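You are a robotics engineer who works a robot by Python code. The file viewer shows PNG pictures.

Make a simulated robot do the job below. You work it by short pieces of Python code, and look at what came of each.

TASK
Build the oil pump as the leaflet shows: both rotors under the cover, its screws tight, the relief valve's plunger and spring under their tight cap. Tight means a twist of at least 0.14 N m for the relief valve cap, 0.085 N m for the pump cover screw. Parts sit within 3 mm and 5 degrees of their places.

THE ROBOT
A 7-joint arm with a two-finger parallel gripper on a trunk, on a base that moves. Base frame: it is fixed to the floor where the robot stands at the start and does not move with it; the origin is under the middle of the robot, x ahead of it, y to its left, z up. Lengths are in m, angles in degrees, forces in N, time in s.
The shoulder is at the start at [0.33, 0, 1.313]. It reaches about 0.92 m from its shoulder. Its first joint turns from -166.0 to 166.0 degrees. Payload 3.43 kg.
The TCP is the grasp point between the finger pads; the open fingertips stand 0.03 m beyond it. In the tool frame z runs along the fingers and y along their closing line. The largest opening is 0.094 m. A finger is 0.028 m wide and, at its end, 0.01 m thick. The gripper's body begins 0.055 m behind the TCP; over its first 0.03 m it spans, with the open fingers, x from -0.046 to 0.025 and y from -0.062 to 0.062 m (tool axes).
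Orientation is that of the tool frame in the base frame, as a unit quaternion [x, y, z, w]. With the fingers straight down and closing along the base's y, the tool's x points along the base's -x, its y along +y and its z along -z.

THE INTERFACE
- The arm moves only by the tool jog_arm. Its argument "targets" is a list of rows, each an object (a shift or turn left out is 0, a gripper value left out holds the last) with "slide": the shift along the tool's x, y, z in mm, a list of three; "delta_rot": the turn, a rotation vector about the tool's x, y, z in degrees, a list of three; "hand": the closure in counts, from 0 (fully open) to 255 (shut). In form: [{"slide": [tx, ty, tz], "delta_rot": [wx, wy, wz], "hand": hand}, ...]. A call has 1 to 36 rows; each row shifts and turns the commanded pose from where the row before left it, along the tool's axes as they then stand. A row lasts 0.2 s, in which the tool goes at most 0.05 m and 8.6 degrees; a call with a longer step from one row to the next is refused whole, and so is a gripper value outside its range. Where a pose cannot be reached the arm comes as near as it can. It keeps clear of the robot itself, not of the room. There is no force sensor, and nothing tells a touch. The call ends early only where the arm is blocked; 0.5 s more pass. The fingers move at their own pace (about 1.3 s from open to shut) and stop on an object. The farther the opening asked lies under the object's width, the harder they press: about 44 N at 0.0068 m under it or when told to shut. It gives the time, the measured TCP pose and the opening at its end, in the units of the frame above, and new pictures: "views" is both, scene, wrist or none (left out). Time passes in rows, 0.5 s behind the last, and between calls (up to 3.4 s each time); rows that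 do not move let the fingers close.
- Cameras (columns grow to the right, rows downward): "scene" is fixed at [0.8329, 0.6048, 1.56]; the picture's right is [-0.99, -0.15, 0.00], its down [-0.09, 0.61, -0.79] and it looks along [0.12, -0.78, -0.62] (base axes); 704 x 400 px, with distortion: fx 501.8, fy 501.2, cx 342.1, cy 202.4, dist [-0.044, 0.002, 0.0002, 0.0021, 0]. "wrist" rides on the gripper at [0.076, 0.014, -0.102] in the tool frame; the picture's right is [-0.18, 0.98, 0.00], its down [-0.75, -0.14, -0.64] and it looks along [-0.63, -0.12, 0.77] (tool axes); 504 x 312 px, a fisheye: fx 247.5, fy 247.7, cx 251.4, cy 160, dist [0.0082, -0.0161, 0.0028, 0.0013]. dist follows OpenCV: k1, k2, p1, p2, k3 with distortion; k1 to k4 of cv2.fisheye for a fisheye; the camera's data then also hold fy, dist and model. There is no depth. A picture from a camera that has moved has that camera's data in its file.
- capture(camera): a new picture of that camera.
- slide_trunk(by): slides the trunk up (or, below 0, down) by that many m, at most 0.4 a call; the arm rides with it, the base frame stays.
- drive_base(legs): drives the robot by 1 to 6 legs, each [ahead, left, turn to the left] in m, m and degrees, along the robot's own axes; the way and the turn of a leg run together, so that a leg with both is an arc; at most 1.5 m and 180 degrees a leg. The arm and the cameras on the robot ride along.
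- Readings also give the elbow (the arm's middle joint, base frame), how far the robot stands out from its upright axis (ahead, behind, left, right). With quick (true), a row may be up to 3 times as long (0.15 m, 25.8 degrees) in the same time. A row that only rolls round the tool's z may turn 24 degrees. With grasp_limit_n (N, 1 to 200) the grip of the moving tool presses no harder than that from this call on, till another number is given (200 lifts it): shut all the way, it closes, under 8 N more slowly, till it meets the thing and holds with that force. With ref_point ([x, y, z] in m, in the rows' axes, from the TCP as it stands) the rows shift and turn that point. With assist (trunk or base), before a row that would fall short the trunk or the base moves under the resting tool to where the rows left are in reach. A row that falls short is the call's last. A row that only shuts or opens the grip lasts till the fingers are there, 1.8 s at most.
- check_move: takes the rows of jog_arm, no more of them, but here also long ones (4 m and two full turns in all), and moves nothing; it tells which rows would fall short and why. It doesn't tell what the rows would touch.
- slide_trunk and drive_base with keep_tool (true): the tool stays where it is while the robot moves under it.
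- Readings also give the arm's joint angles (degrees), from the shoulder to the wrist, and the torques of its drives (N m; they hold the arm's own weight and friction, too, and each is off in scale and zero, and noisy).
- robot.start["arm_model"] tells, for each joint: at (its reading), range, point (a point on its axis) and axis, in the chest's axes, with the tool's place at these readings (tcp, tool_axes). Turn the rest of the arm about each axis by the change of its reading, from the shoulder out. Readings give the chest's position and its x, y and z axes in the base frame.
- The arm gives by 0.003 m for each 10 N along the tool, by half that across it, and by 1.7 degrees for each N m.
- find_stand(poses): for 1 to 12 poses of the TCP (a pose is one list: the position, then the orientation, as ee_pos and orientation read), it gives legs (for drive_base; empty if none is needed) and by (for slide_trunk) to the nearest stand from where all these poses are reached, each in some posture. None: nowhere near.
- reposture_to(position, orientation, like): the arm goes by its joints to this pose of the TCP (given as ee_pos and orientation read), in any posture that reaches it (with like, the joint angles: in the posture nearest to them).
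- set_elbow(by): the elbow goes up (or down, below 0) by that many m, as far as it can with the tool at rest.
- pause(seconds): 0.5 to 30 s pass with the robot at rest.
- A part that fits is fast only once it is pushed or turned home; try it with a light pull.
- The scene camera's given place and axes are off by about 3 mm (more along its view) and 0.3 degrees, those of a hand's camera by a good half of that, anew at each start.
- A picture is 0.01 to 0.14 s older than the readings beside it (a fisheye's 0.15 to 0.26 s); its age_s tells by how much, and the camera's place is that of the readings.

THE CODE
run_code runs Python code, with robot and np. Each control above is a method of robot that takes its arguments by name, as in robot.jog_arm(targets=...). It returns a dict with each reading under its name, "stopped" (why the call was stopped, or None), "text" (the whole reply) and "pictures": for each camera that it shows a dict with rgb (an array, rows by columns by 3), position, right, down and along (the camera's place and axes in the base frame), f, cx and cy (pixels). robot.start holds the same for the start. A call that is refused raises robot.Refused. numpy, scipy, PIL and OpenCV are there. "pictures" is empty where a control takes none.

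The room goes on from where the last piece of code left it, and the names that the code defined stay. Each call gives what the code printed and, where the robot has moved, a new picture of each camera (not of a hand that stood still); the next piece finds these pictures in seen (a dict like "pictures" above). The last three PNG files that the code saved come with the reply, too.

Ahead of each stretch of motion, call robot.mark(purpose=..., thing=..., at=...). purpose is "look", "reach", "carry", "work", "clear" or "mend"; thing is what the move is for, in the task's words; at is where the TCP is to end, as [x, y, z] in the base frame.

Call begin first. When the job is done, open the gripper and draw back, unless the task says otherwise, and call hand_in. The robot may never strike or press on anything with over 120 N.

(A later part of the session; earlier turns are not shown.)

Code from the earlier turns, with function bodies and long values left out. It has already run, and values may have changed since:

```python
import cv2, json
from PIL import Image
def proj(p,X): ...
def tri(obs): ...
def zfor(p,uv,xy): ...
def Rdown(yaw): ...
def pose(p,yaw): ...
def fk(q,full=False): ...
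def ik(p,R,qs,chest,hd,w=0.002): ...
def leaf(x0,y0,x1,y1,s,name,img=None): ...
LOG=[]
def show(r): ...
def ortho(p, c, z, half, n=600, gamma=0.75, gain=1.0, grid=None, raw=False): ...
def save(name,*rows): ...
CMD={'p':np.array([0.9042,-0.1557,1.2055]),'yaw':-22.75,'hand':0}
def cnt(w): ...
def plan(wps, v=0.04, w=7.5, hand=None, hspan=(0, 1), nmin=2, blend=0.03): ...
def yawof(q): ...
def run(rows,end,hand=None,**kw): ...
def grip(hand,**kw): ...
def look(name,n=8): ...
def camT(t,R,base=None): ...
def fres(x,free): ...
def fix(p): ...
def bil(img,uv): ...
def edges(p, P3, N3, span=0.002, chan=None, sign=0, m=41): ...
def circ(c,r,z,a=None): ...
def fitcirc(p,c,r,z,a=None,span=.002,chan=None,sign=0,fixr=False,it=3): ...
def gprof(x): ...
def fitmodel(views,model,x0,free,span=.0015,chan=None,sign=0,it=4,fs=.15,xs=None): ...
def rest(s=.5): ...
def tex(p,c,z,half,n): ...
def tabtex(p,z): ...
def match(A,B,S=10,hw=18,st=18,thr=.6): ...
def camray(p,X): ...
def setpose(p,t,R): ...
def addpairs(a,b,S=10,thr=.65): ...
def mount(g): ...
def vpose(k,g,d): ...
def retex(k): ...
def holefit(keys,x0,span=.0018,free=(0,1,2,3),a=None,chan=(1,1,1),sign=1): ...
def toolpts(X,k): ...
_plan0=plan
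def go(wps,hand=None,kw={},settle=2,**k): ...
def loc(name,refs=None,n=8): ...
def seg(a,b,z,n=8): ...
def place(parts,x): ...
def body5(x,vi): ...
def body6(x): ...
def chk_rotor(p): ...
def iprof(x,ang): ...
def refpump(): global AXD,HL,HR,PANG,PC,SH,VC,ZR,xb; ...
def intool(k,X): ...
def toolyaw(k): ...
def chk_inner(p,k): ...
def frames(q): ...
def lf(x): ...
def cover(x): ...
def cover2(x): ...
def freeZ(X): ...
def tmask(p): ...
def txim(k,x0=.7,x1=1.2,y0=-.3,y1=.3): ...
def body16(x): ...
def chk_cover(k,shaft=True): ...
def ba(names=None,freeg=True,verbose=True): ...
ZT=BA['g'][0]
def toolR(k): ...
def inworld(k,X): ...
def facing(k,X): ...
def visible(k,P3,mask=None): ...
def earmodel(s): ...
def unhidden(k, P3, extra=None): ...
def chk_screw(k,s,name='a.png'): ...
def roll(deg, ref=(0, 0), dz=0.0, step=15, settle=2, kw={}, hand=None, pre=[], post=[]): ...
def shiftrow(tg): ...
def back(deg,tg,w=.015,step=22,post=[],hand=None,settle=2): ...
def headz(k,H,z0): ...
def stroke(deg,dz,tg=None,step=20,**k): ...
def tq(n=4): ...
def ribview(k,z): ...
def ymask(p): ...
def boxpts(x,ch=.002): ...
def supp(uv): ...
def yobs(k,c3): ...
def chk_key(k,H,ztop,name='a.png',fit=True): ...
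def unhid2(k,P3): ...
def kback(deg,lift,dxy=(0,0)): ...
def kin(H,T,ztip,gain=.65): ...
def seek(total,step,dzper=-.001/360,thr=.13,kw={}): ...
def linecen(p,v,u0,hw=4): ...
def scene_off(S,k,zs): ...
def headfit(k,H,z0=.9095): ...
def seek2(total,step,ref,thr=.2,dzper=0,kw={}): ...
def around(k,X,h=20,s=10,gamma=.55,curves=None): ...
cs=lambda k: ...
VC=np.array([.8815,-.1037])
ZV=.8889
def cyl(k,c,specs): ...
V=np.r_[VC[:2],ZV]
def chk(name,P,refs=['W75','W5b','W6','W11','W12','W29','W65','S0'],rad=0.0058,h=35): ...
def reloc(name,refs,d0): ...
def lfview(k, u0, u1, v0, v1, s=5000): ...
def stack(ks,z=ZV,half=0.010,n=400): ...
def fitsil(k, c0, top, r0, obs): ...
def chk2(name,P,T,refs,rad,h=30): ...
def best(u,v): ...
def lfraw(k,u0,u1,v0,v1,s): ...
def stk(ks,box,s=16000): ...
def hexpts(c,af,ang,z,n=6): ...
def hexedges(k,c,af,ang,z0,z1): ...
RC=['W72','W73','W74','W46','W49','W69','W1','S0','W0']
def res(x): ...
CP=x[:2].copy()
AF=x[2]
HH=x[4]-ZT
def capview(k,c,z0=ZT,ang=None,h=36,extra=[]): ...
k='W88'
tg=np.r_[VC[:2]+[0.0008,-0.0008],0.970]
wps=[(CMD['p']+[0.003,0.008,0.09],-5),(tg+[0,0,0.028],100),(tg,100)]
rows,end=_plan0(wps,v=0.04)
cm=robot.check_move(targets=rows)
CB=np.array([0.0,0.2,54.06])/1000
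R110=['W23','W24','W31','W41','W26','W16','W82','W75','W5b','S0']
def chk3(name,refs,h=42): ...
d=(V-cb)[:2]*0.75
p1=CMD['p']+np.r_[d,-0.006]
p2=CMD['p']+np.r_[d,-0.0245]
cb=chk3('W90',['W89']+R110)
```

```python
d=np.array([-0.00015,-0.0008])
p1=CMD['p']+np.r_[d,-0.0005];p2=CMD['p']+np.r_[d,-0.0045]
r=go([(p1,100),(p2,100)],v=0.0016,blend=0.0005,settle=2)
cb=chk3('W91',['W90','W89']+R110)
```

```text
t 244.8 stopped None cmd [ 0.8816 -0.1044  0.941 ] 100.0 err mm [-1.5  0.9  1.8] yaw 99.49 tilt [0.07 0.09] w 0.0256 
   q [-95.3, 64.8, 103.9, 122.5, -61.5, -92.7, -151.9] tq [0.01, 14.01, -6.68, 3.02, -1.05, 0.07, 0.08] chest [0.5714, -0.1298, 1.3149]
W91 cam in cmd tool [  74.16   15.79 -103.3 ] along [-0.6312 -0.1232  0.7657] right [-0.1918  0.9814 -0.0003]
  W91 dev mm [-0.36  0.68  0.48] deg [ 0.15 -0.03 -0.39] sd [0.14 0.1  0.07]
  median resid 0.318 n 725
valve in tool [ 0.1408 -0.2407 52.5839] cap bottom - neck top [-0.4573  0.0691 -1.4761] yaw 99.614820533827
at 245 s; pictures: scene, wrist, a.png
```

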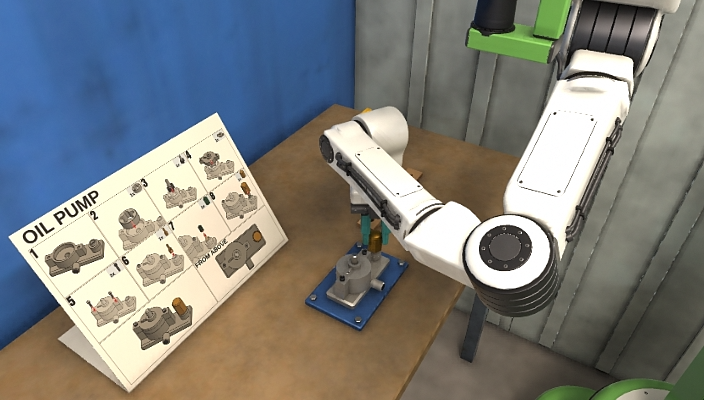

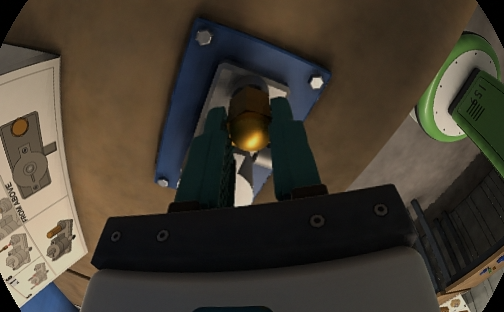

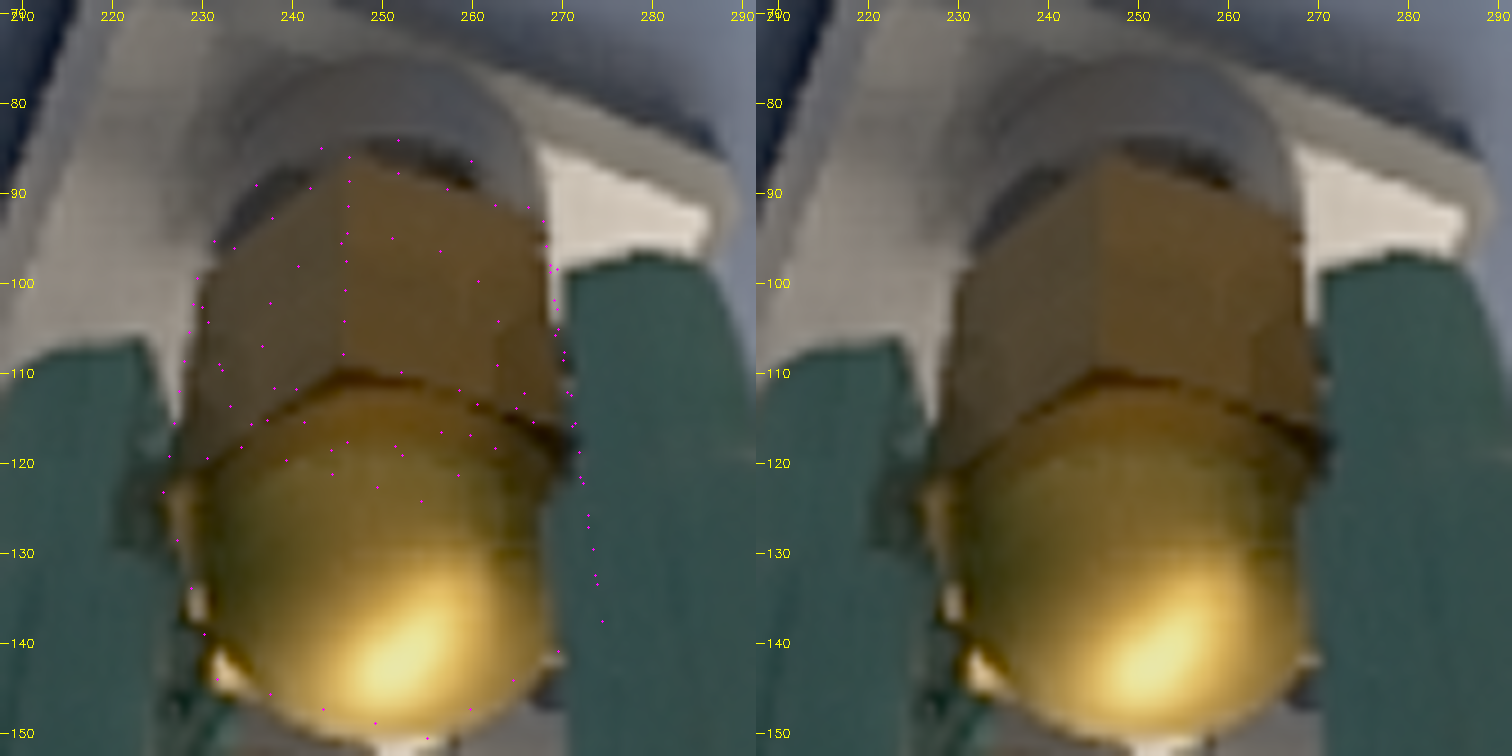

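```python
tg=CMD['p']+[0.0003,0,-0.0018]
robot.mark(purpose='work',thing='relief valve cap',at=[float(tg[0]),float(tg[1]),0.937])
pre=[shiftrow(tg)];CMD['p']=tg.copy()
r=roll(125,dz=-0.0005,step=16,pre=pre,settle=2)
RALL=['W85','W82','W75','W5b','W6','W11','W29','S0']
cb=chk3('W92',RALL)
```

```text
t 247.3 stopped None cmd [ 0.8819 -0.1044  0.9387] -25.0 err mm [-1.   1.7  0.1] yaw -25.29 tilt [ 0.22 -0.05] w 0.0256 
   q [-86.9, 83.1, 114.6, 121.9, -70.4, -73.2, -36.9] tq [0.4, 15.54, -5.81, 1.75, -0.74, 0.24, 0.17] chest [0.5704, -0.1295, 1.3116]
W92 cam in cmd tool [  77.16   14.8  -104.7 ] along [-0.6328 -0.1207  0.7648] right [-0.1879  0.9822 -0.0006]
  W92 dev mm [-0.04  0.35  0.79] deg [-0.12 -0.04  0.1 ] sd [0.05 0.06 0.02]
  median resid 0.224 n 1176
valve in tool [ 0.5378  0.2727 50.5872] cap bottom - neck top [ 0.4599 -0.2996 -3.4719] yaw -24.90145143882775
at 247 s; pictures: scene, wrist, a.png
```

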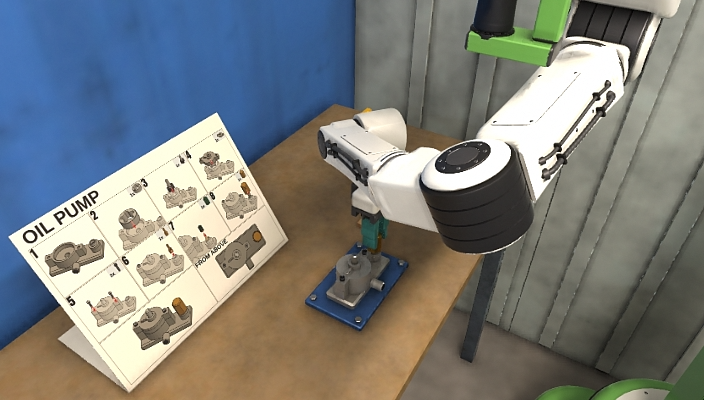

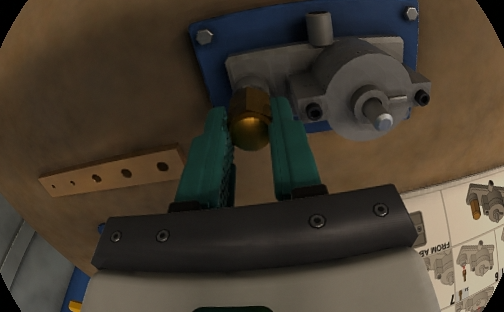

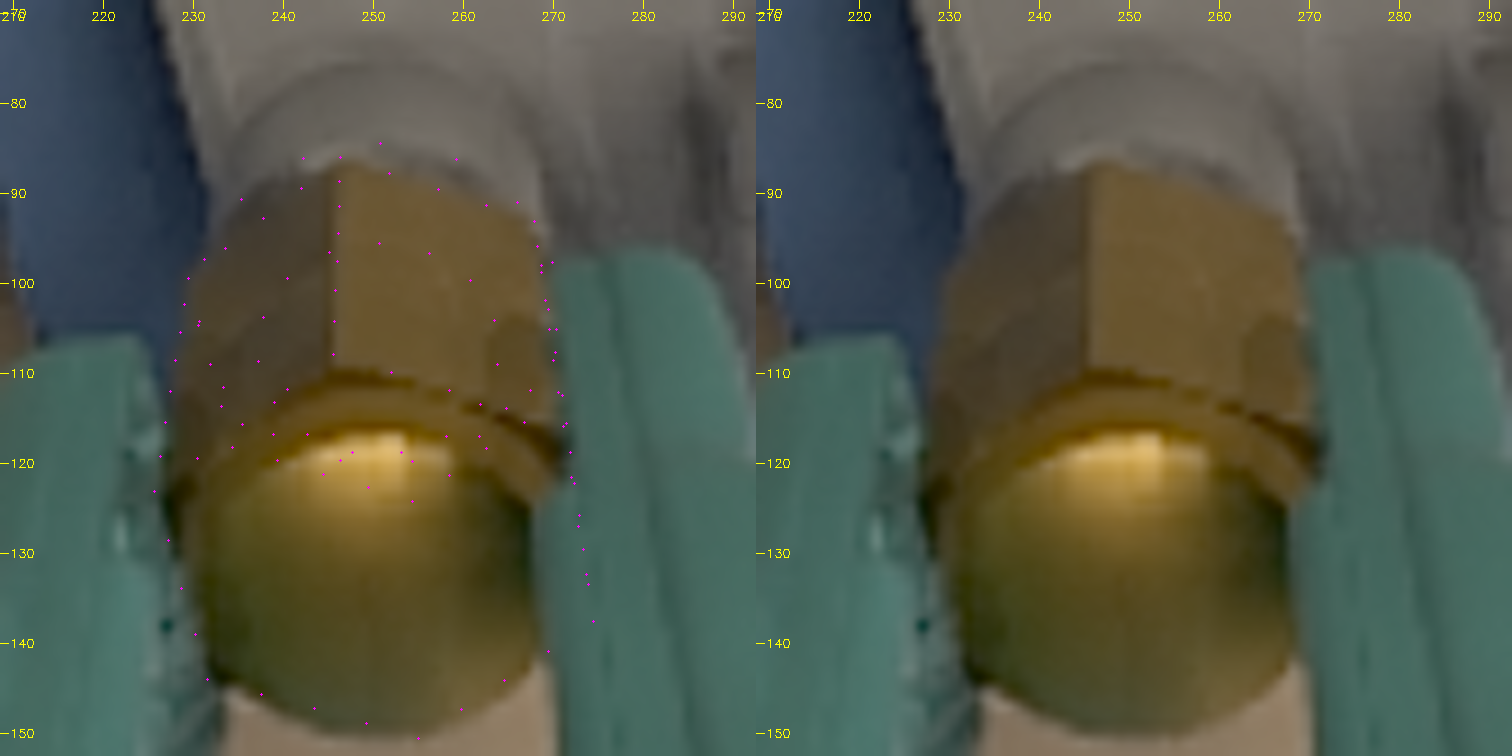

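```python
for r_ in LOG:
    if 60<r_['clock']<200 and 'cmd' in r_ and r_['cmd']['hand']==255:
        print(r_['clock'],np.round(r_['cmd']['p'],4),round(r_['cmd']['yaw'],1),'yawerr',round((yawof(r_['orientation'])-r_['cmd']['yaw']+180)%360-180,2),'w',r_['grip_width'],'J7',r_['joint angles'][6],r_['joint torques'][6])
```

```text
60.6 [ 0.8974 -0.0656  0.9389] 110.0 yawerr 0.2 w 0.0081 J7 -153.3 0.13
63.1 [ 0.8998 -0.0702  0.9389] -25.0 yawerr -0.18 w 0.0081 J7 -28.7 0.09
66.4 [ 0.8957 -0.0664  0.9386] -210.0 yawerr -0.02 w 0.0081 J7 155.1 0.08
75.8 [ 0.8974 -0.0681  0.9392] -215.0 yawerr -0.38 w 0.0087 J7 160.9 0.12
85.5 [ 0.8973 -0.0683  0.9395] -215.0 yawerr -0.28 w 0.0087 J7 160.4 -0.02
93.0 [ 0.8974 -0.0685  0.9409] 0.0 yawerr -0.23 w 0.0082 J7 -48.9 0.06
94.7 [ 0.8974 -0.0685  0.9407] -107.5 yawerr 0.0 w 0.0082 J7 53.0 0.03
96.4 [ 0.8974 -0.0685  0.9405] -215.0 yawerr -0.17 w 0.0082 J7 160.3 0.07
96.9 [ 0.8974 -0.0685  0.9405] -215.0 yawerr 0.2 w 0.0082 J7 160.1 0.0
103.4 [ 0.8976 -0.0683  0.9397] 50.0 yawerr -0.2 w 0.0083 J7 -94.5 0.17
104.8 [ 0.8976 -0.0683  0.9396] -15.0 yawerr -0.06 w 0.0083 J7 -35.4 0.02
106.1 [ 0.8976 -0.0683  0.9395] -80.0 yawerr 0.3 w 0.008 J7 25.8 0.2
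113.6 [ 0.8207 -0.4176  0.8945] 15.0 yawerr 0.06 w 0.0086 J7 -107.0 0.06
118.1 [0.9284 0.004  0.9678] 115.0 yawerr -0.09 w 0.0086 J7 -145.8 0.1
119.6 [0.9283 0.0039 0.9573] 115.0 yawerr -0.09 w 0.0086 J7 -145.2 0.06
121.3 [0.9283 0.0039 0.94  ] 115.0 yawerr -0.09 w 0.0086 J7 -144.3 0.03
125.6 [0.9281 0.0037 0.94  ] -203.0 yawerr -0.07 w 0.0083 J7 164.0 0.18
133.9 [ 0.9522 -0.4414  0.9505] -113.4 yawerr 0.14 w 0.0194 J7 34.2 0.07
135.8 [ 0.9522 -0.4414  1.0355] -113.4 yawerr -0.01 w 0.0194 J7 31.4 0.05
142.5 [0.9292 0.0031 1.0255] 115.0 yawerr -0.09 w 0.0194 J7 -148.4 0.16
143.6 [0.9299 0.0031 1.0237] 115.0 yawerr -0.09 w 0.0194 J7 -148.2 0.07
144.9 [0.9299 0.0031 1.0192] 115.0 yawerr -0.09 w 0.0194 J7 -148.0 0.09
146.8 [0.9291 0.0025 1.0192] 55.0 yawerr 0.03 w 0.0194 J7 -90.1 0.12
148.7 [0.9281 0.0032 1.0192] -25.0 yawerr 0.29 w 0.0194 J7 -12.0 0.1
151.6 [0.9299 0.0038 1.0187] -197.0 yawerr -0.14 w 0.0194 J7 159.2 0.08
155.7 [0.9298 0.0029 1.0237] 106.0 yawerr 0.1 w 0.0194 J7 -140.6 0.13
157.0 [0.9291 0.0026 1.0177] 106.0 yawerr 0.01 w 0.0194 J7 -140.4 0.01
160.9 [0.9292 0.0035 1.0163] -197.0 yawerr -0.25 w 0.0194 J7 158.9 0.14
165.2 [0.9291 0.0026 1.0221] 106.0 yawerr -0.15 w 0.0194 J7 -141.2 0.09
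166.5 [0.9294 0.0023 1.0169] 106.0 yawerr -0.15 w 0.0194 J7 -141.2 0.08
170.4 [0.9295 0.0032 1.0158] -197.0 yawerr -0.14 w 0.0194 J7 158.6 0.09
174.5 [0.9294 0.0023 1.0216] 106.0 yawerr -0.15 w 0.0194 J7 -141.8 0.1
175.8 [0.929  0.0022 1.0164] 106.0 yawerr -0.31 w 0.0194 J7 -141.8 0.08
177.6 [0.9276 0.0021 1.0161] 5.0 yawerr -0.3 w 0.0199 J7 -42.4 0.08
179.5 [0.9277 0.0035 1.0158] -96.0 yawerr -0.16 w 0.0199 J7 57.8 0.08
181.4 [0.929  0.0031 1.0156] -197.0 yawerr 0.56 w 0.0201 J7 157.8 0.55
183.1 [0.929  0.0031 1.0156] -194.0 yawerr -0.48 w 0.0201 J7 155.7 0.09
189.0 [ 0.8963 -0.0683  1.021 ] -25.0 yawerr -0.18 w 0.0201 J7 -27.4 0.08
190.3 [ 0.8968 -0.0683  1.0146] -25.0 yawerr -0.29 w 0.0201 J7 -27.3 0.13
191.1 [ 0.8969 -0.0682  1.0146] -37.0 yawerr 0.38 w 0.0201 J7 -16.0 0.37
193.0 [ 0.897  -0.0681  1.0146] -49.0 yawerr 0.48 w 0.0201 J7 -4.4 0.56
194.8 [ 0.8969 -0.0681  1.0146] -46.0 yawerr -0.52 w 0.02 J7 -6.2 0.11
198.8 [ 0.9523 -0.4413  1.01  ] -113.4 yawerr 0.14 w 0.02 J7 30.8 0.08
at 247 s; pictures: none, as the robot has not moved
```

```python
r=roll(100,dz=-0.0006,step=16,settle=2)
cb=chk3('W93',['W92','W38','W46','W75','W5b','W30','W32','W53','S0','W1'])
```

```text
t 249.4 stopped None cmd [ 0.8819 -0.1044  0.9381] -125.0 err mm [-1.2  1.6  0.3] yaw -125.38 tilt [0. 0.] w 0.0256 
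   q [-85.7, 84.7, 116.1, 121.6, -71.1, -71.1, 62.5] tq [1.91, 15.47, -6.65, 1.16, -0.62, 0.62, 0.01] chest [0.5708, -0.1285, 1.3139]
W93 cam in cmd tool [  76.78   13.9  -104.9 ] along [-0.6316 -0.1242  0.7653] right [-0.1937  0.981  -0.0007]
  W93 dev mm [-0.54  0.22  0.66] deg [-0.06  0.22 -0.02] sd [0.25 0.14 0.14]
  median resid 0.375 n 238
valve in tool [ 0.6597 -0.0213 49.8585] cap bottom - neck top [-0.2134 -0.672  -4.1999] yaw -125.01554669508576
at 249 s; pictures: scene, wrist, a.png
```

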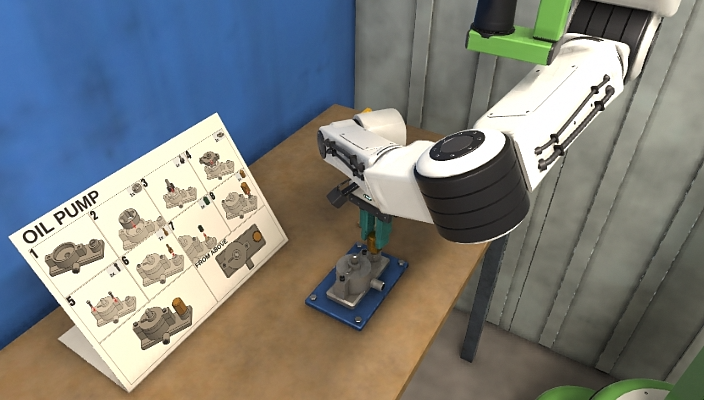

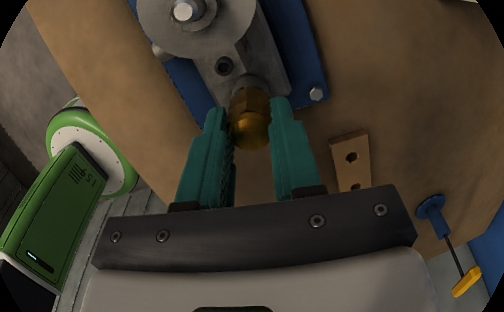

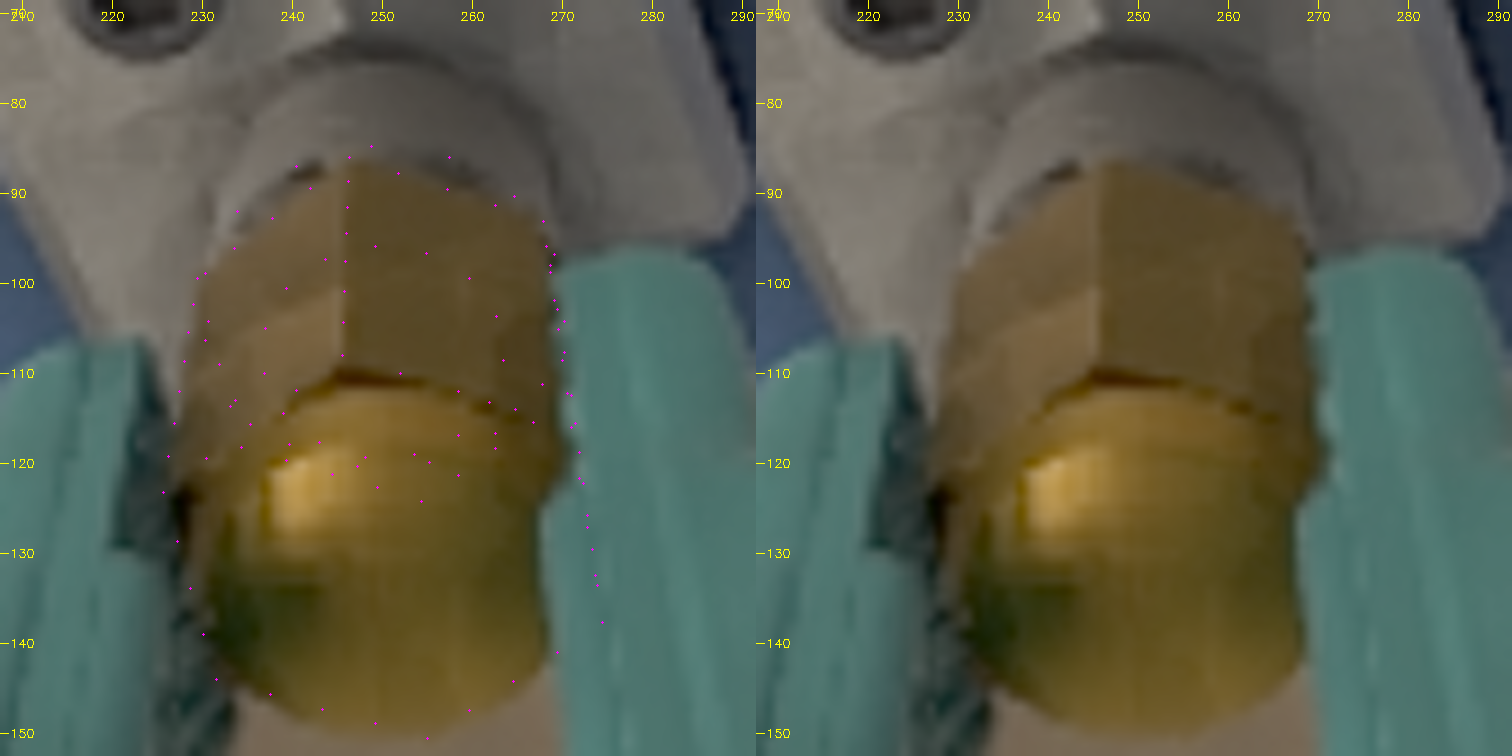

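```python
tg=CMD['p']+[0.0002,0.0003,0];pre=[shiftrow(tg)];CMD['p']=tg.copy()
r=roll(95,dz=-0.0005,step=16,settle=2,pre=pre)
cb=chk3('W94',['W93','W30','W32','W34','W45','W89','W90','W91','W23','S0'])
```

```text
t 251.5 stopped None cmd [ 0.8821 -0.1041  0.9376] -220.0 err mm [-1.2  0.4  2.6] yaw 139.5 tilt [ 0. -0.] w 0.0256 
   q [-86.1, 83.8, 115.9, 121.3, -70.5, -71.7, 157.9] tq [0.79, 16.25, -6.89, 0.57, -0.19, 0.58, 0.12] chest [0.57, -0.1288, 1.3169]
W94 cam in cmd tool [  74.21   14.2  -104.  ] along [-0.6321 -0.1226  0.7652] right [-0.1916  0.9815 -0.001 ]
  W94 dev mm [-0.63  0.58  0.99] deg [0.15 0.06 0.36] sd [0.12 0.08 0.06]
  median resid 0.279 n 672
valve in tool [ 0.2658  0.1482 49.6875] cap bottom - neck top [-0.2423  0.1407 -4.3719] yaw 140.36006363598426
at 252 s; pictures: scene, wrist, a.png
```

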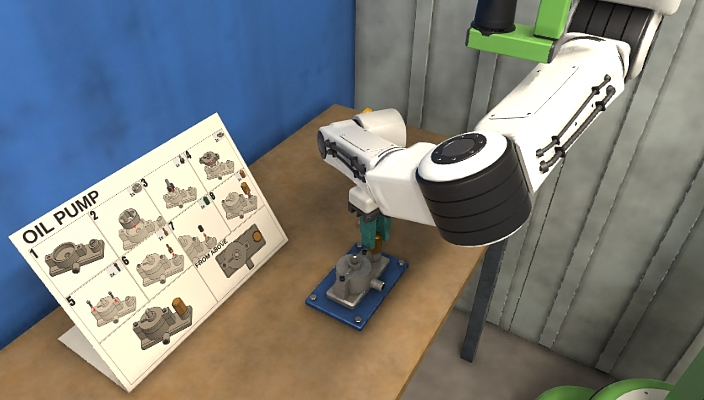

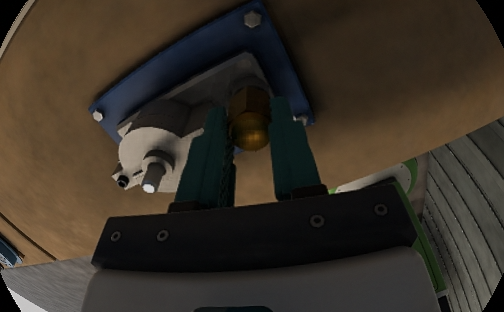

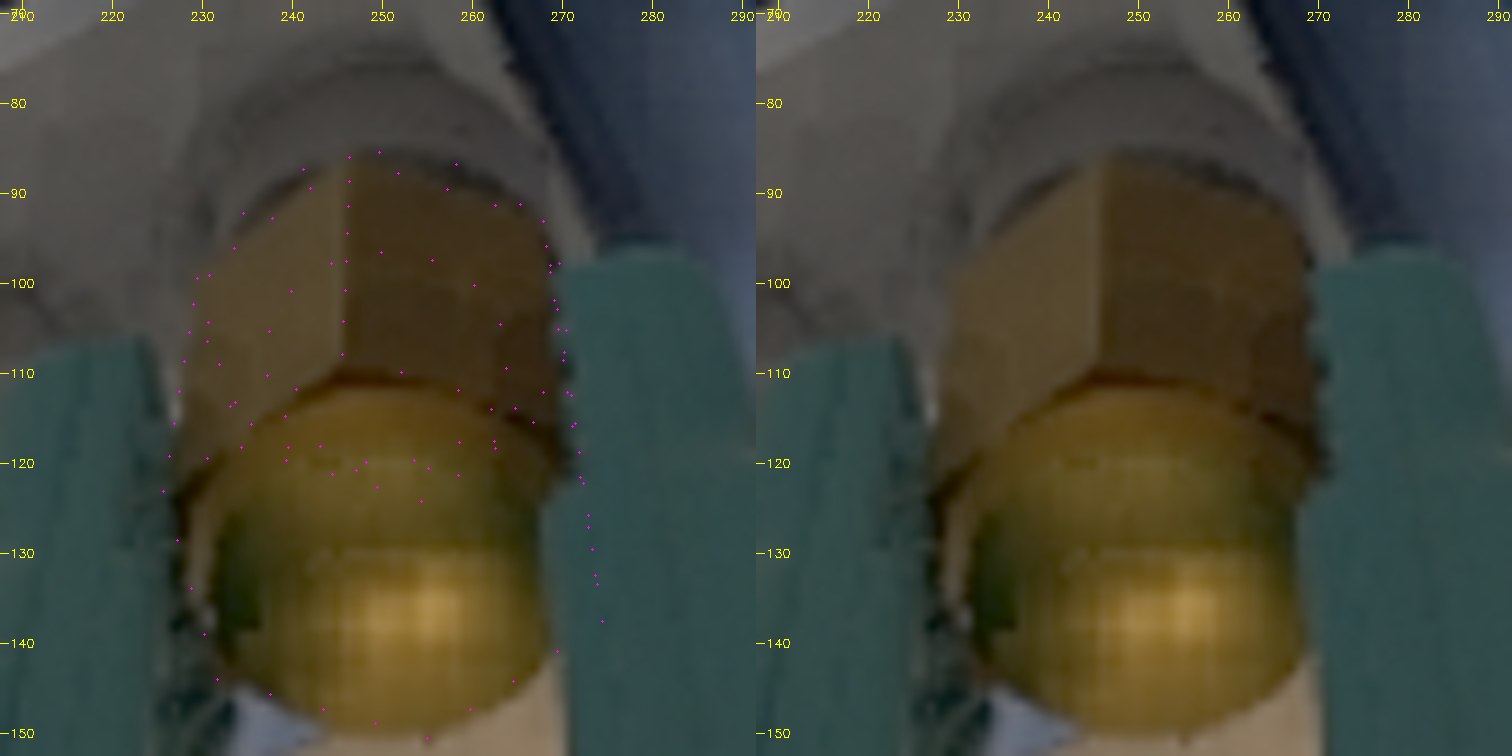

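```python
tg=CMD['p']+[0,-0.0001,0.007]
post=[{'slide':[0,0,2.0]},{'slide':[0,0,1.7]}]
r=back(300,tg,w=0.036,post=post,settle=2);CMD['p']=CMD['p']+[0,0,-0.0037];LOG[-1]['cmd']=dict(CMD)
print(np.array(r['ee_pos'])-CMD['p'])
def chk4(name,refs,zb,ang,h=42):
    loc(name,refs);k=name
    print('valve in tool',intool(k,V)*1000,'yaw',toolyaw(k),'tips z',inworld(k,[0,0,.0335])[2])
    cv=cyl(k,VC[:2],[(0.014,0.882)])+hexedges(k,VC[:2],AF,ang,zb,zb+HH)
    X=V+[0,0,0.008]
    Image.fromarray(np.hstack([around(k,X,h=h,s=9,curves=cv),around(k,X,h=h,s=9)])).save('a.png')
chk4('W95',['W94','W89','W90','W91','W23','W16','W18','W31','S0'],ZV-0.0044,140.4+90)
```

```text
t 256.3 stopped None cmd [ 0.8821 -0.1042  0.9446] 80.0 err mm [-0.8  1.2 -4.3] yaw 79.54 tilt [-0.23  0.1 ] w 0.0363 
   q [-97.0, 59.9, 101.2, 122.7, -58.9, -97.6, -128.9] tq [0.3, 13.37, -6.36, 3.33, -0.88, 0.07, 0.11] chest [0.571, -0.129, 1.3153]
[-0.0008  0.0012 -0.0006]
W95 cam in cmd tool [  76.47   15.13 -103.7 ] along [-0.6306 -0.1212  0.7666] right [-0.1913  0.9815 -0.0022]
  W95 dev mm [-0.68  0.01 -0.34] deg [ 0.14  0.09 -0.38] sd [0.18 0.16 0.1 ]
  median resid 0.376 n 457
valve in tool [-0.4114 -0.1168 51.6606] yaw 79.62297600387315 tips z 0.9070598652201731
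at 256 s; pictures: scene, wrist, a.png
```

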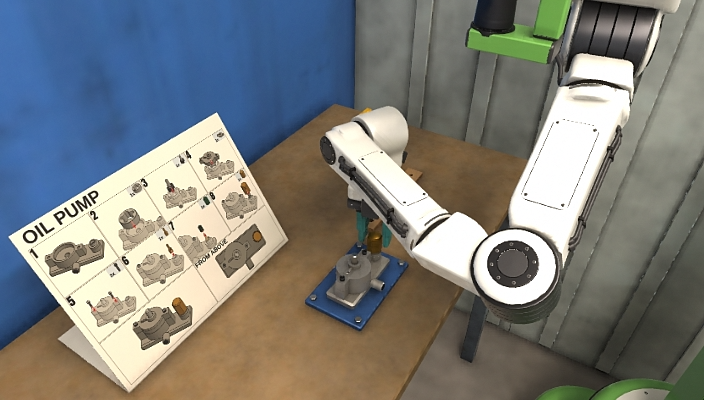

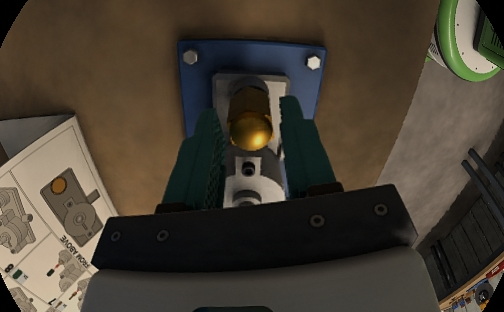

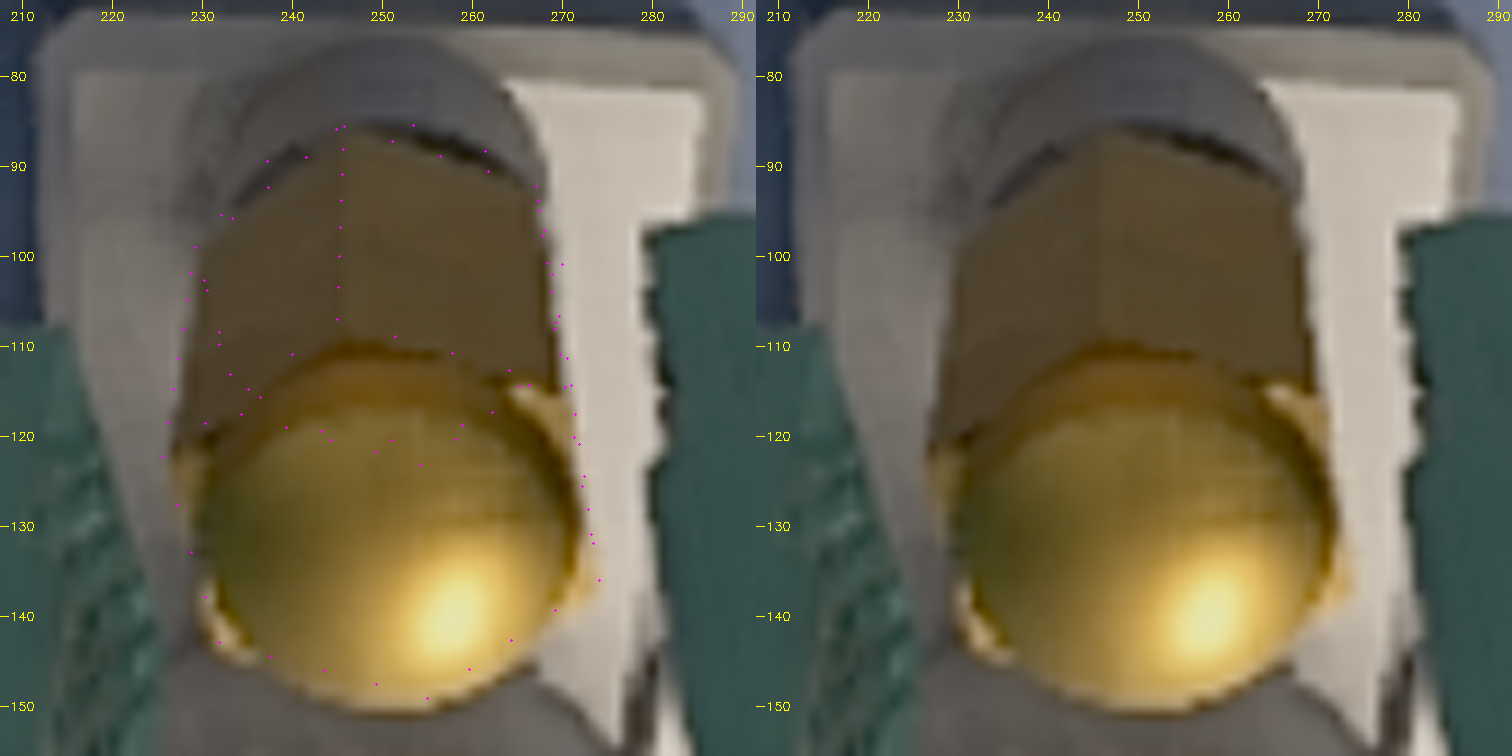

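```python
tg=CMD['p']+[0.0002,0.0003,0]
r=stroke(120,-0.0004,tg=tg,step=18,settle=0,kw={'grasp_limit_n':30})
if r['joint torques'][6]<0.25 and r['grip_width']<0.027:
    r=seek2(180,90,(0,0),thr=.17,dzper=-0.0015/360)
r=rest()
chk4('W96',['W94','W93','W30','W32','W34','W45','W89','W90','W91','W23','S0'],ZV-0.0056,CMD['yaw']+90.4)
```

```text
t 260.1 stopped None cmd [ 0.8823 -0.1039  0.9405] -40.0 err mm [-1.   0.4  0.1] yaw -40.24 tilt [ 0.22 -0.08] w 0.0258 
   q [-87.8, 81.0, 113.5, 121.8, -69.2, -75.3, -21.1] tq [0.47, 16.51, -7.28, 2.39, -1.1, 0.18, 0.13] chest [0.5713, -0.1297, 1.3138]
t 262.2 stopped None cmd [ 0.8823 -0.1039  0.9401] -130.0 err mm [-2.2  0.4  0.3] yaw -130.2 tilt [-0.16 -0.2 ] w 0.0258 
   q [-85.8, 84.8, 115.9, 121.7, -71.4, -71.0, 67.3] tq [0.03, 17.79, -8.58, 0.85, -0.4, 0.48, 0.09] chest [0.5707, -0.129, 1.3136]
t 264.4 stopped None cmd [ 0.8823 -0.1039  0.9398] -220.0 err mm [-1.3  1.2  0.5] yaw 139.76 tilt [-0.24  0.33] w 0.0258 
   q [-86.5, 83.1, 115.2, 121.5, -70.4, -73.0, 158.0] tq [1.34, 16.76, -9.0, 1.39, -0.75, 1.01, 0.14] chest [0.5715, -0.1284, 1.315]
turned 180
rest t 264.9 err mm [-1.3  1.2  0.5] yaw 139.65 tilt [-0.39  0.27] w 0.0258 tq [1.49, 16.77, -8.98, 1.89, -0.53, 0.86, 0.09]
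W96 cam in cmd tool [  75.36   14.94 -101.95] along [-0.6357 -0.1213  0.7625] right [-0.1887  0.982  -0.0012]
  W96 dev mm [-1.14  0.49 -0.93] deg [ 0.33  0.24 -0.28] sd [0.1  0.06 0.05]
  median resid 0.289 n 926
valve in tool [ 0.7911  0.057  49.9116] yaw 139.72176526814056 tips z 0.9053166971344808
at 265 s; pictures: scene, wrist, a.png
```

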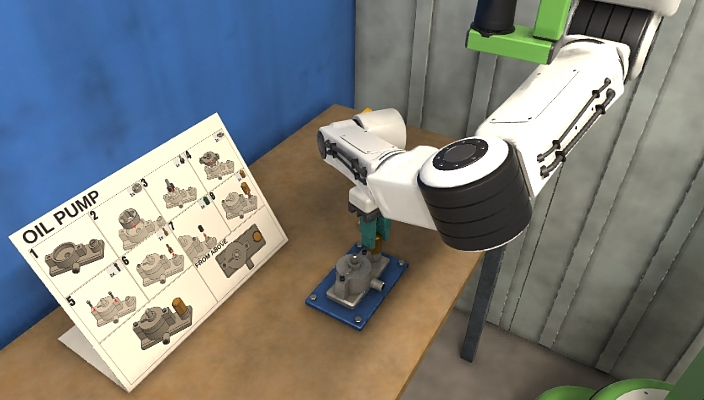

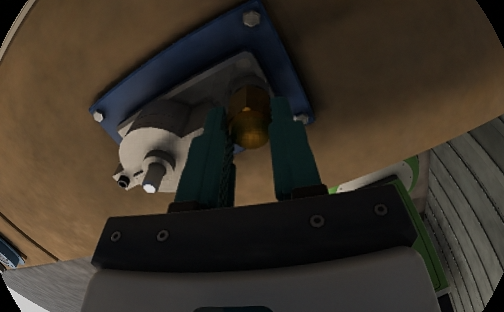

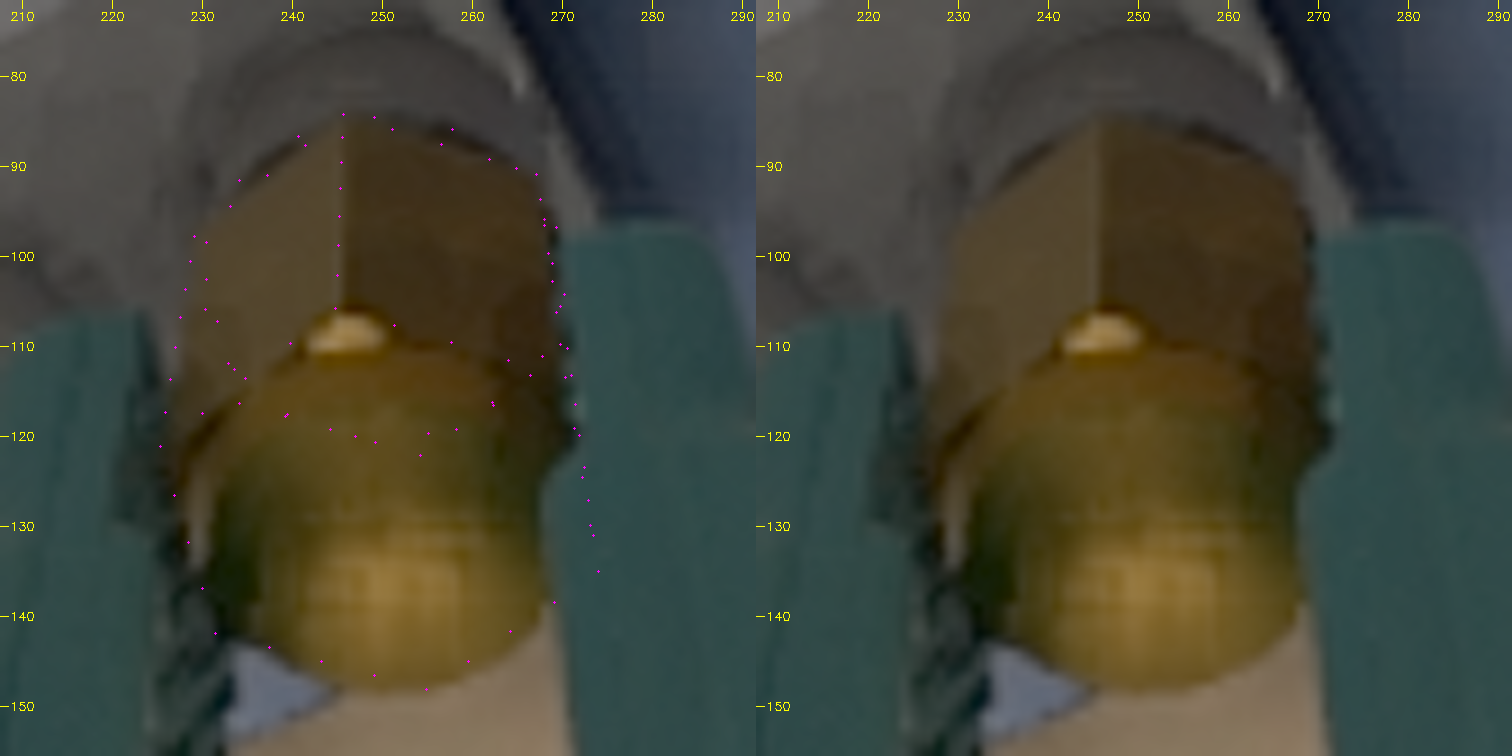

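```python
tg=np.array([0.8823,-0.1041,0.9446])
post=[{'slide':[0,0,2.4]},{'slide':[0,0,2.2]}]
r=back(300,tg,w=0.036,post=post,settle=2);CMD['p']=CMD['p']+[0,0,-0.0046];LOG[-1]['cmd']=dict(CMD)
chk4('W97',['W95','W96','W89','W90','W91','W23','W16','W18','W31','S0'],ZV-0.0061,139.7+90)
```

```text
t 269.4 stopped None cmd [ 0.8823 -0.1041  0.9446] 80.0 err mm [ 0.3 -0.2 -3.4] yaw 79.7 tilt [0.09 0.07] w 0.0356 
   q [-97.3, 59.0, 100.4, 122.7, -58.5, -98.6, -128.3] tq [0.13, 13.16, -6.4, 3.26, -0.92, 0.04, 0.13] chest [0.5714, -0.1286, 1.3145]
W97 cam in cmd tool [  74.61   14.26 -103.9 ] along [-0.6322 -0.1193  0.7656] right [-0.1878  0.9821 -0.0021]
  W97 dev mm [0.57 0.27 1.15] deg [ 0.14 -0.02 -0.24] sd [0.15 0.13 0.08]
  median resid 0.354 n 471
valve in tool [ 0.2434  1.3637 52.254 ] yaw 79.76291829447156 tips z 0.907654439704674
at 269 s; pictures: scene, wrist, a.png
```

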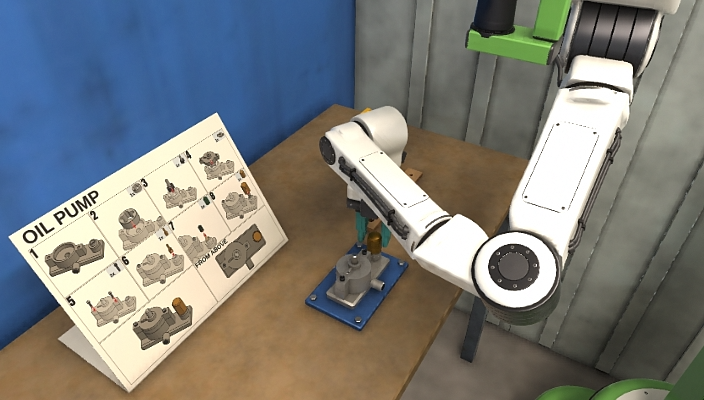

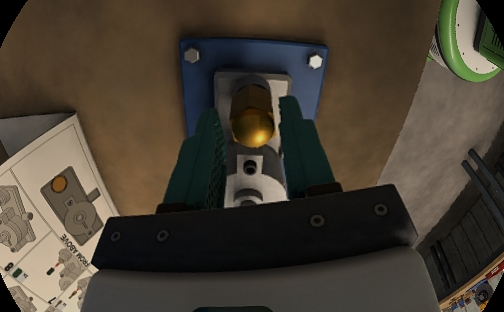

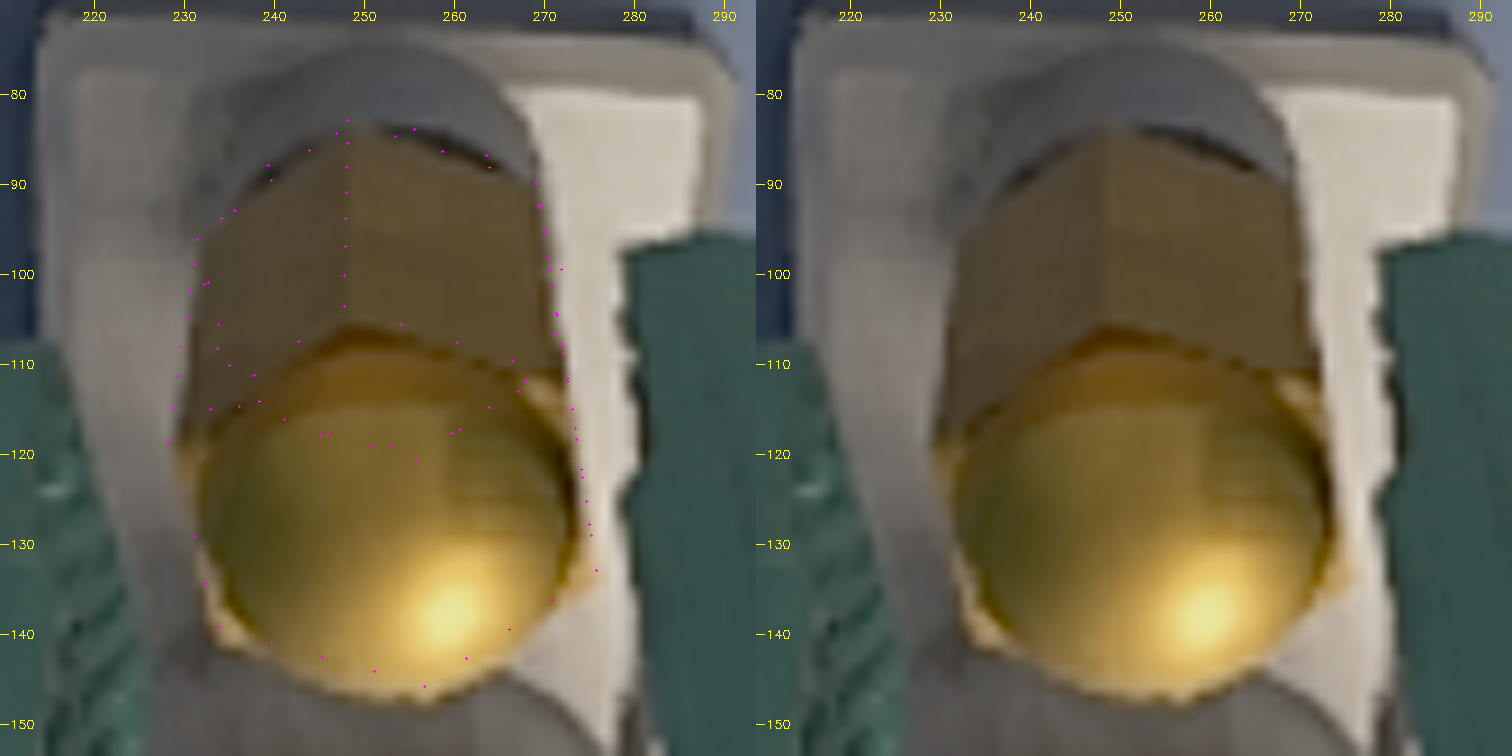

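```python
tg=CMD['p']+Rdown(CMD['yaw']).apply([0.0001,0.0006,0])+[0,0,-0.0009]
r=stroke(60,-0.0003,tg=tg,step=15,settle=0,kw={'grasp_limit_n':40})
if r['joint torques'][6]<0.25 and r['grip_width']<0.027:
    r=seek2(240,40,(0,0),thr=.17,dzper=-0.002/360)
```

```text
t 271.6 stopped None cmd [ 0.8817 -0.1041  0.9388] 20.0 err mm [-1.   0.8  0.3] yaw 19.81 tilt [-0.04  0.23] w 0.0256 
   q [-92.9, 70.6, 107.2, 122.2, -64.4, -86.7, -75.5] tq [0.4, 15.02, -6.37, 2.44, -0.98, 0.15, 0.04] chest [0.5714, -0.1286, 1.3153]
t 272.9 stopped None cmd [ 0.8817 -0.1041  0.9386] -20.0 err mm [-1.   0.9  0.4] yaw -20.39 tilt [0.02 0.11] w 0.0256 
   q [-89.8, 77.5, 111.1, 122.1, -67.8, -79.5, -39.0] tq [0.48, 15.61, -5.73, 1.65, -0.69, 0.15, 0.06] chest [0.5694, -0.1291, 1.3137]
t 274.2 stopped None cmd [ 0.8817 -0.1041  0.9384] -60.0 err mm [-0.9  1.   0.4] yaw -60.16 tilt [ 0.1  -0.06] w 0.0256 
   q [-86.7, 83.4, 114.9, 121.9, -70.5, -72.8, -2.1] tq [0.71, 16.06, -5.52, 1.39, -0.82, 0.13, 0.07] chest [0.5706, -0.1299, 1.3117]
t 275.5 stopped None cmd [ 0.8817 -0.1041  0.9381] -100.0 err mm [-0.8  1.1  0.5] yaw -100.62 tilt [ 0.15 -0.18] w 0.0256 
   q [-86.7, 83.2, 115.2, 121.6, -70.2, -72.5, 38.4] tq [0.46, 16.13, -5.57, 1.52, -0.74, 0.11, 0.07] chest [0.5704, -0.1294, 1.3159]
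t 276.8 stopped None cmd [ 0.8817 -0.1041  0.9379] -140.0 err mm [-1.   0.8  2.2] yaw -140.23 tilt [ 0.04 -0.11] w 0.0256 
   q [-87.1, 82.4, 114.8, 121.5, -70.0, -73.3, 78.4] tq [0.63, 16.08, -5.96, 1.64, -0.59, 0.08, 0.13] chest [0.5704, -0.1295, 1.3162]
t 278.1 stopped None cmd [ 0.8817 -0.1041  0.9377] -180.0 err mm [-0.9  0.7  2.3] yaw 179.77 tilt [-0.11 -0.11] w 0.0256 
   q [-86.4, 83.5, 115.5, 121.4, -70.5, -72.2, 118.0] tq [0.3, 15.02, -5.99, 0.81, -0.42, 0.26, 0.12] chest [0.5704, -0.1294, 1.316]
t 279.4 stopped None cmd [ 0.8817 -0.1041  0.9375] -220.0 err mm [-0.9  0.6  2.3] yaw 139.76 tilt [-0.11  0.04] w 0.0256 
   q [-85.8, 84.4, 116.0, 121.4, -70.9, -71.2, 157.5] tq [0.3, 16.24, -6.19, 1.08, -0.43, 0.29, 0.13] chest [0.5713, -0.1288, 1.3143]
turned 240
at 279 s; pictures: scene, wrist
```

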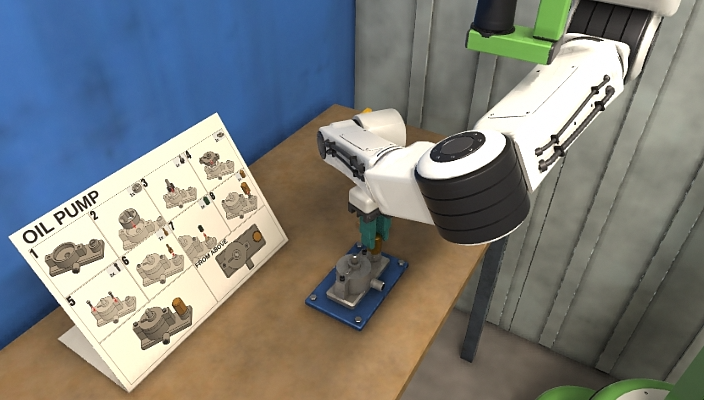

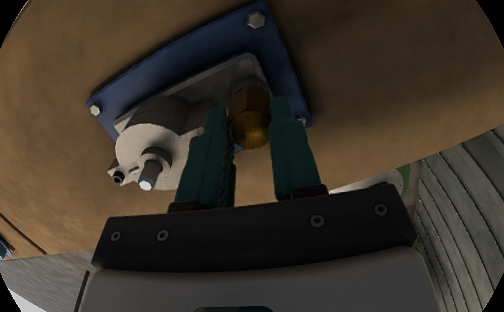

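```python
v=tq(3)
chk4('W98',['W96','W94','W93','W30','W32','W34','W45','W89','W90','W91','W23','S0'],ZV-0.0075,CMD['yaw']+90)
```

```text
torques [ 0.25 15.71 -6.1   1.1  -0.44  0.19  0.09] J7 [0.11 0.08 0.07]
W98 cam in cmd tool [  75.15   14.1  -103.93] along [-0.6311 -0.1217  0.766 ] right [-0.1904  0.9816 -0.0008]
  W98 dev mm [-0.06  0.32  0.98] deg [ 0.07  0.07 -0.3 ] sd [0.08 0.05 0.04]
  median resid 0.275 n 1198
valve in tool [-0.0564  0.0372 49.5473] yaw 139.70264764396714 tips z 0.904947229795837
at 281 s; pictures: scene, wrist, a.png
```

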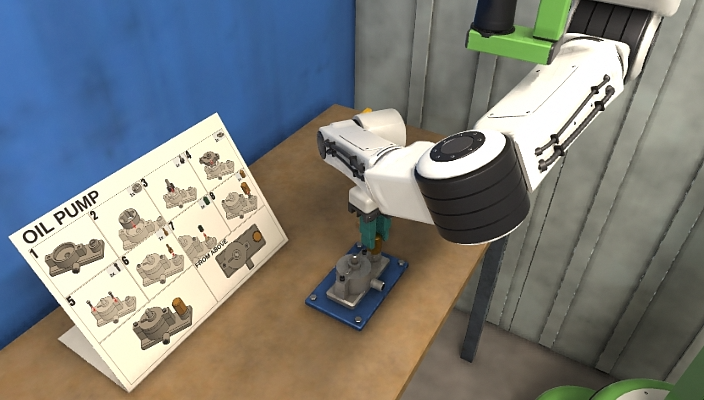

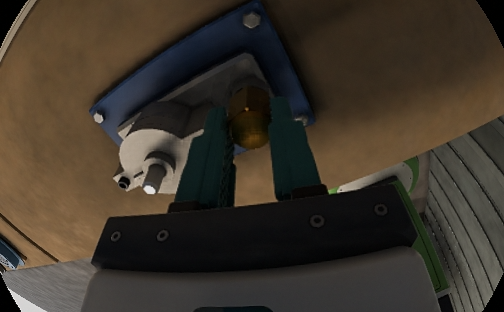

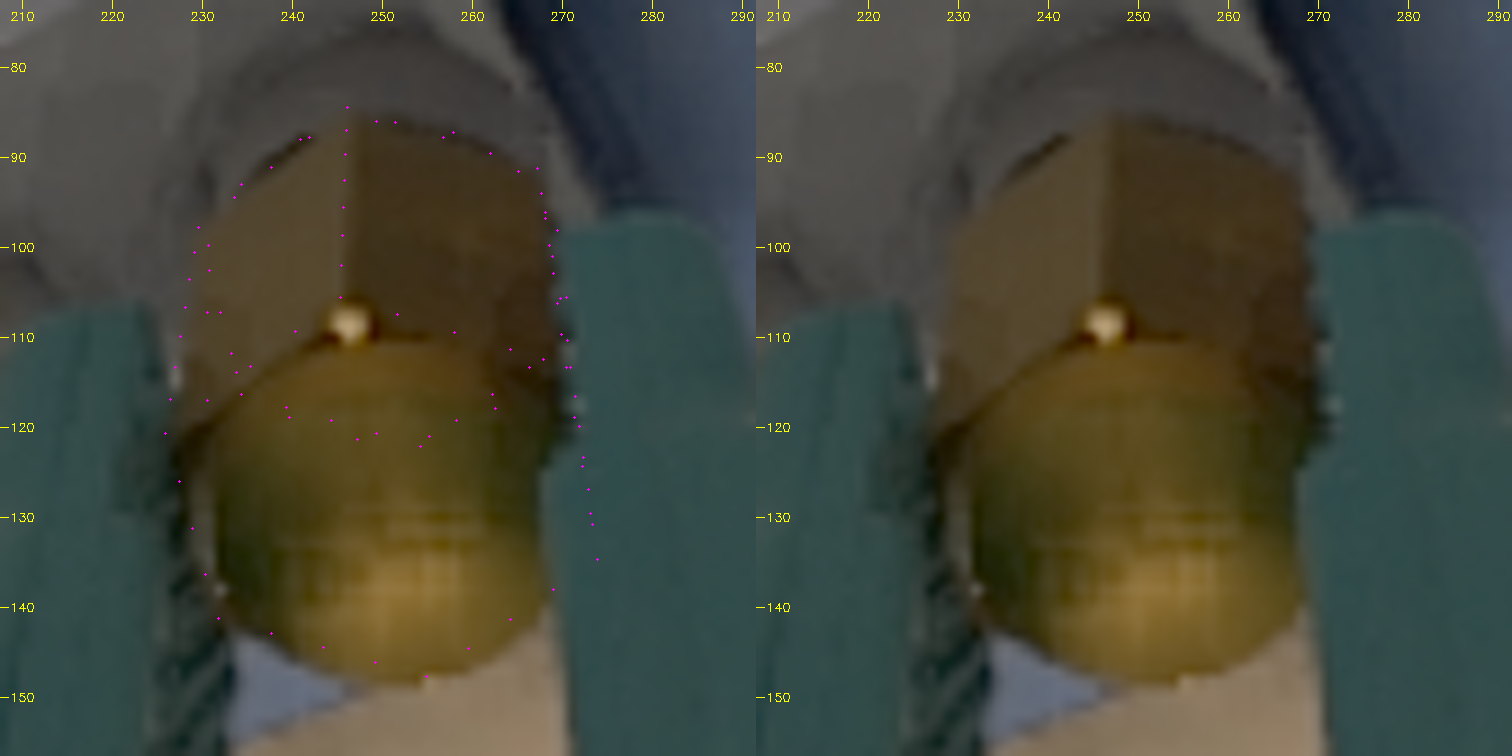

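```python
ims=[]
for kk in ['W31','W29','W6','W13','W78','W89']:
    cv=cyl(kk,VC[:2],[(0.014,0.882),(0.009,0.882),(0.009,ZV)])
    a=around(kk,V-[0,0,.006],h=26,s=10,gamma=.7,curves=cv);cv2.putText(a,kk,(400,510),0,.7,(255,0,0),2);ims.append(a)
Image.fromarray(np.vstack([np.hstack(ims[:3]),np.hstack(ims[3:])])).save('b.png')
```

```text
at 281 s; pictures: b.png
```

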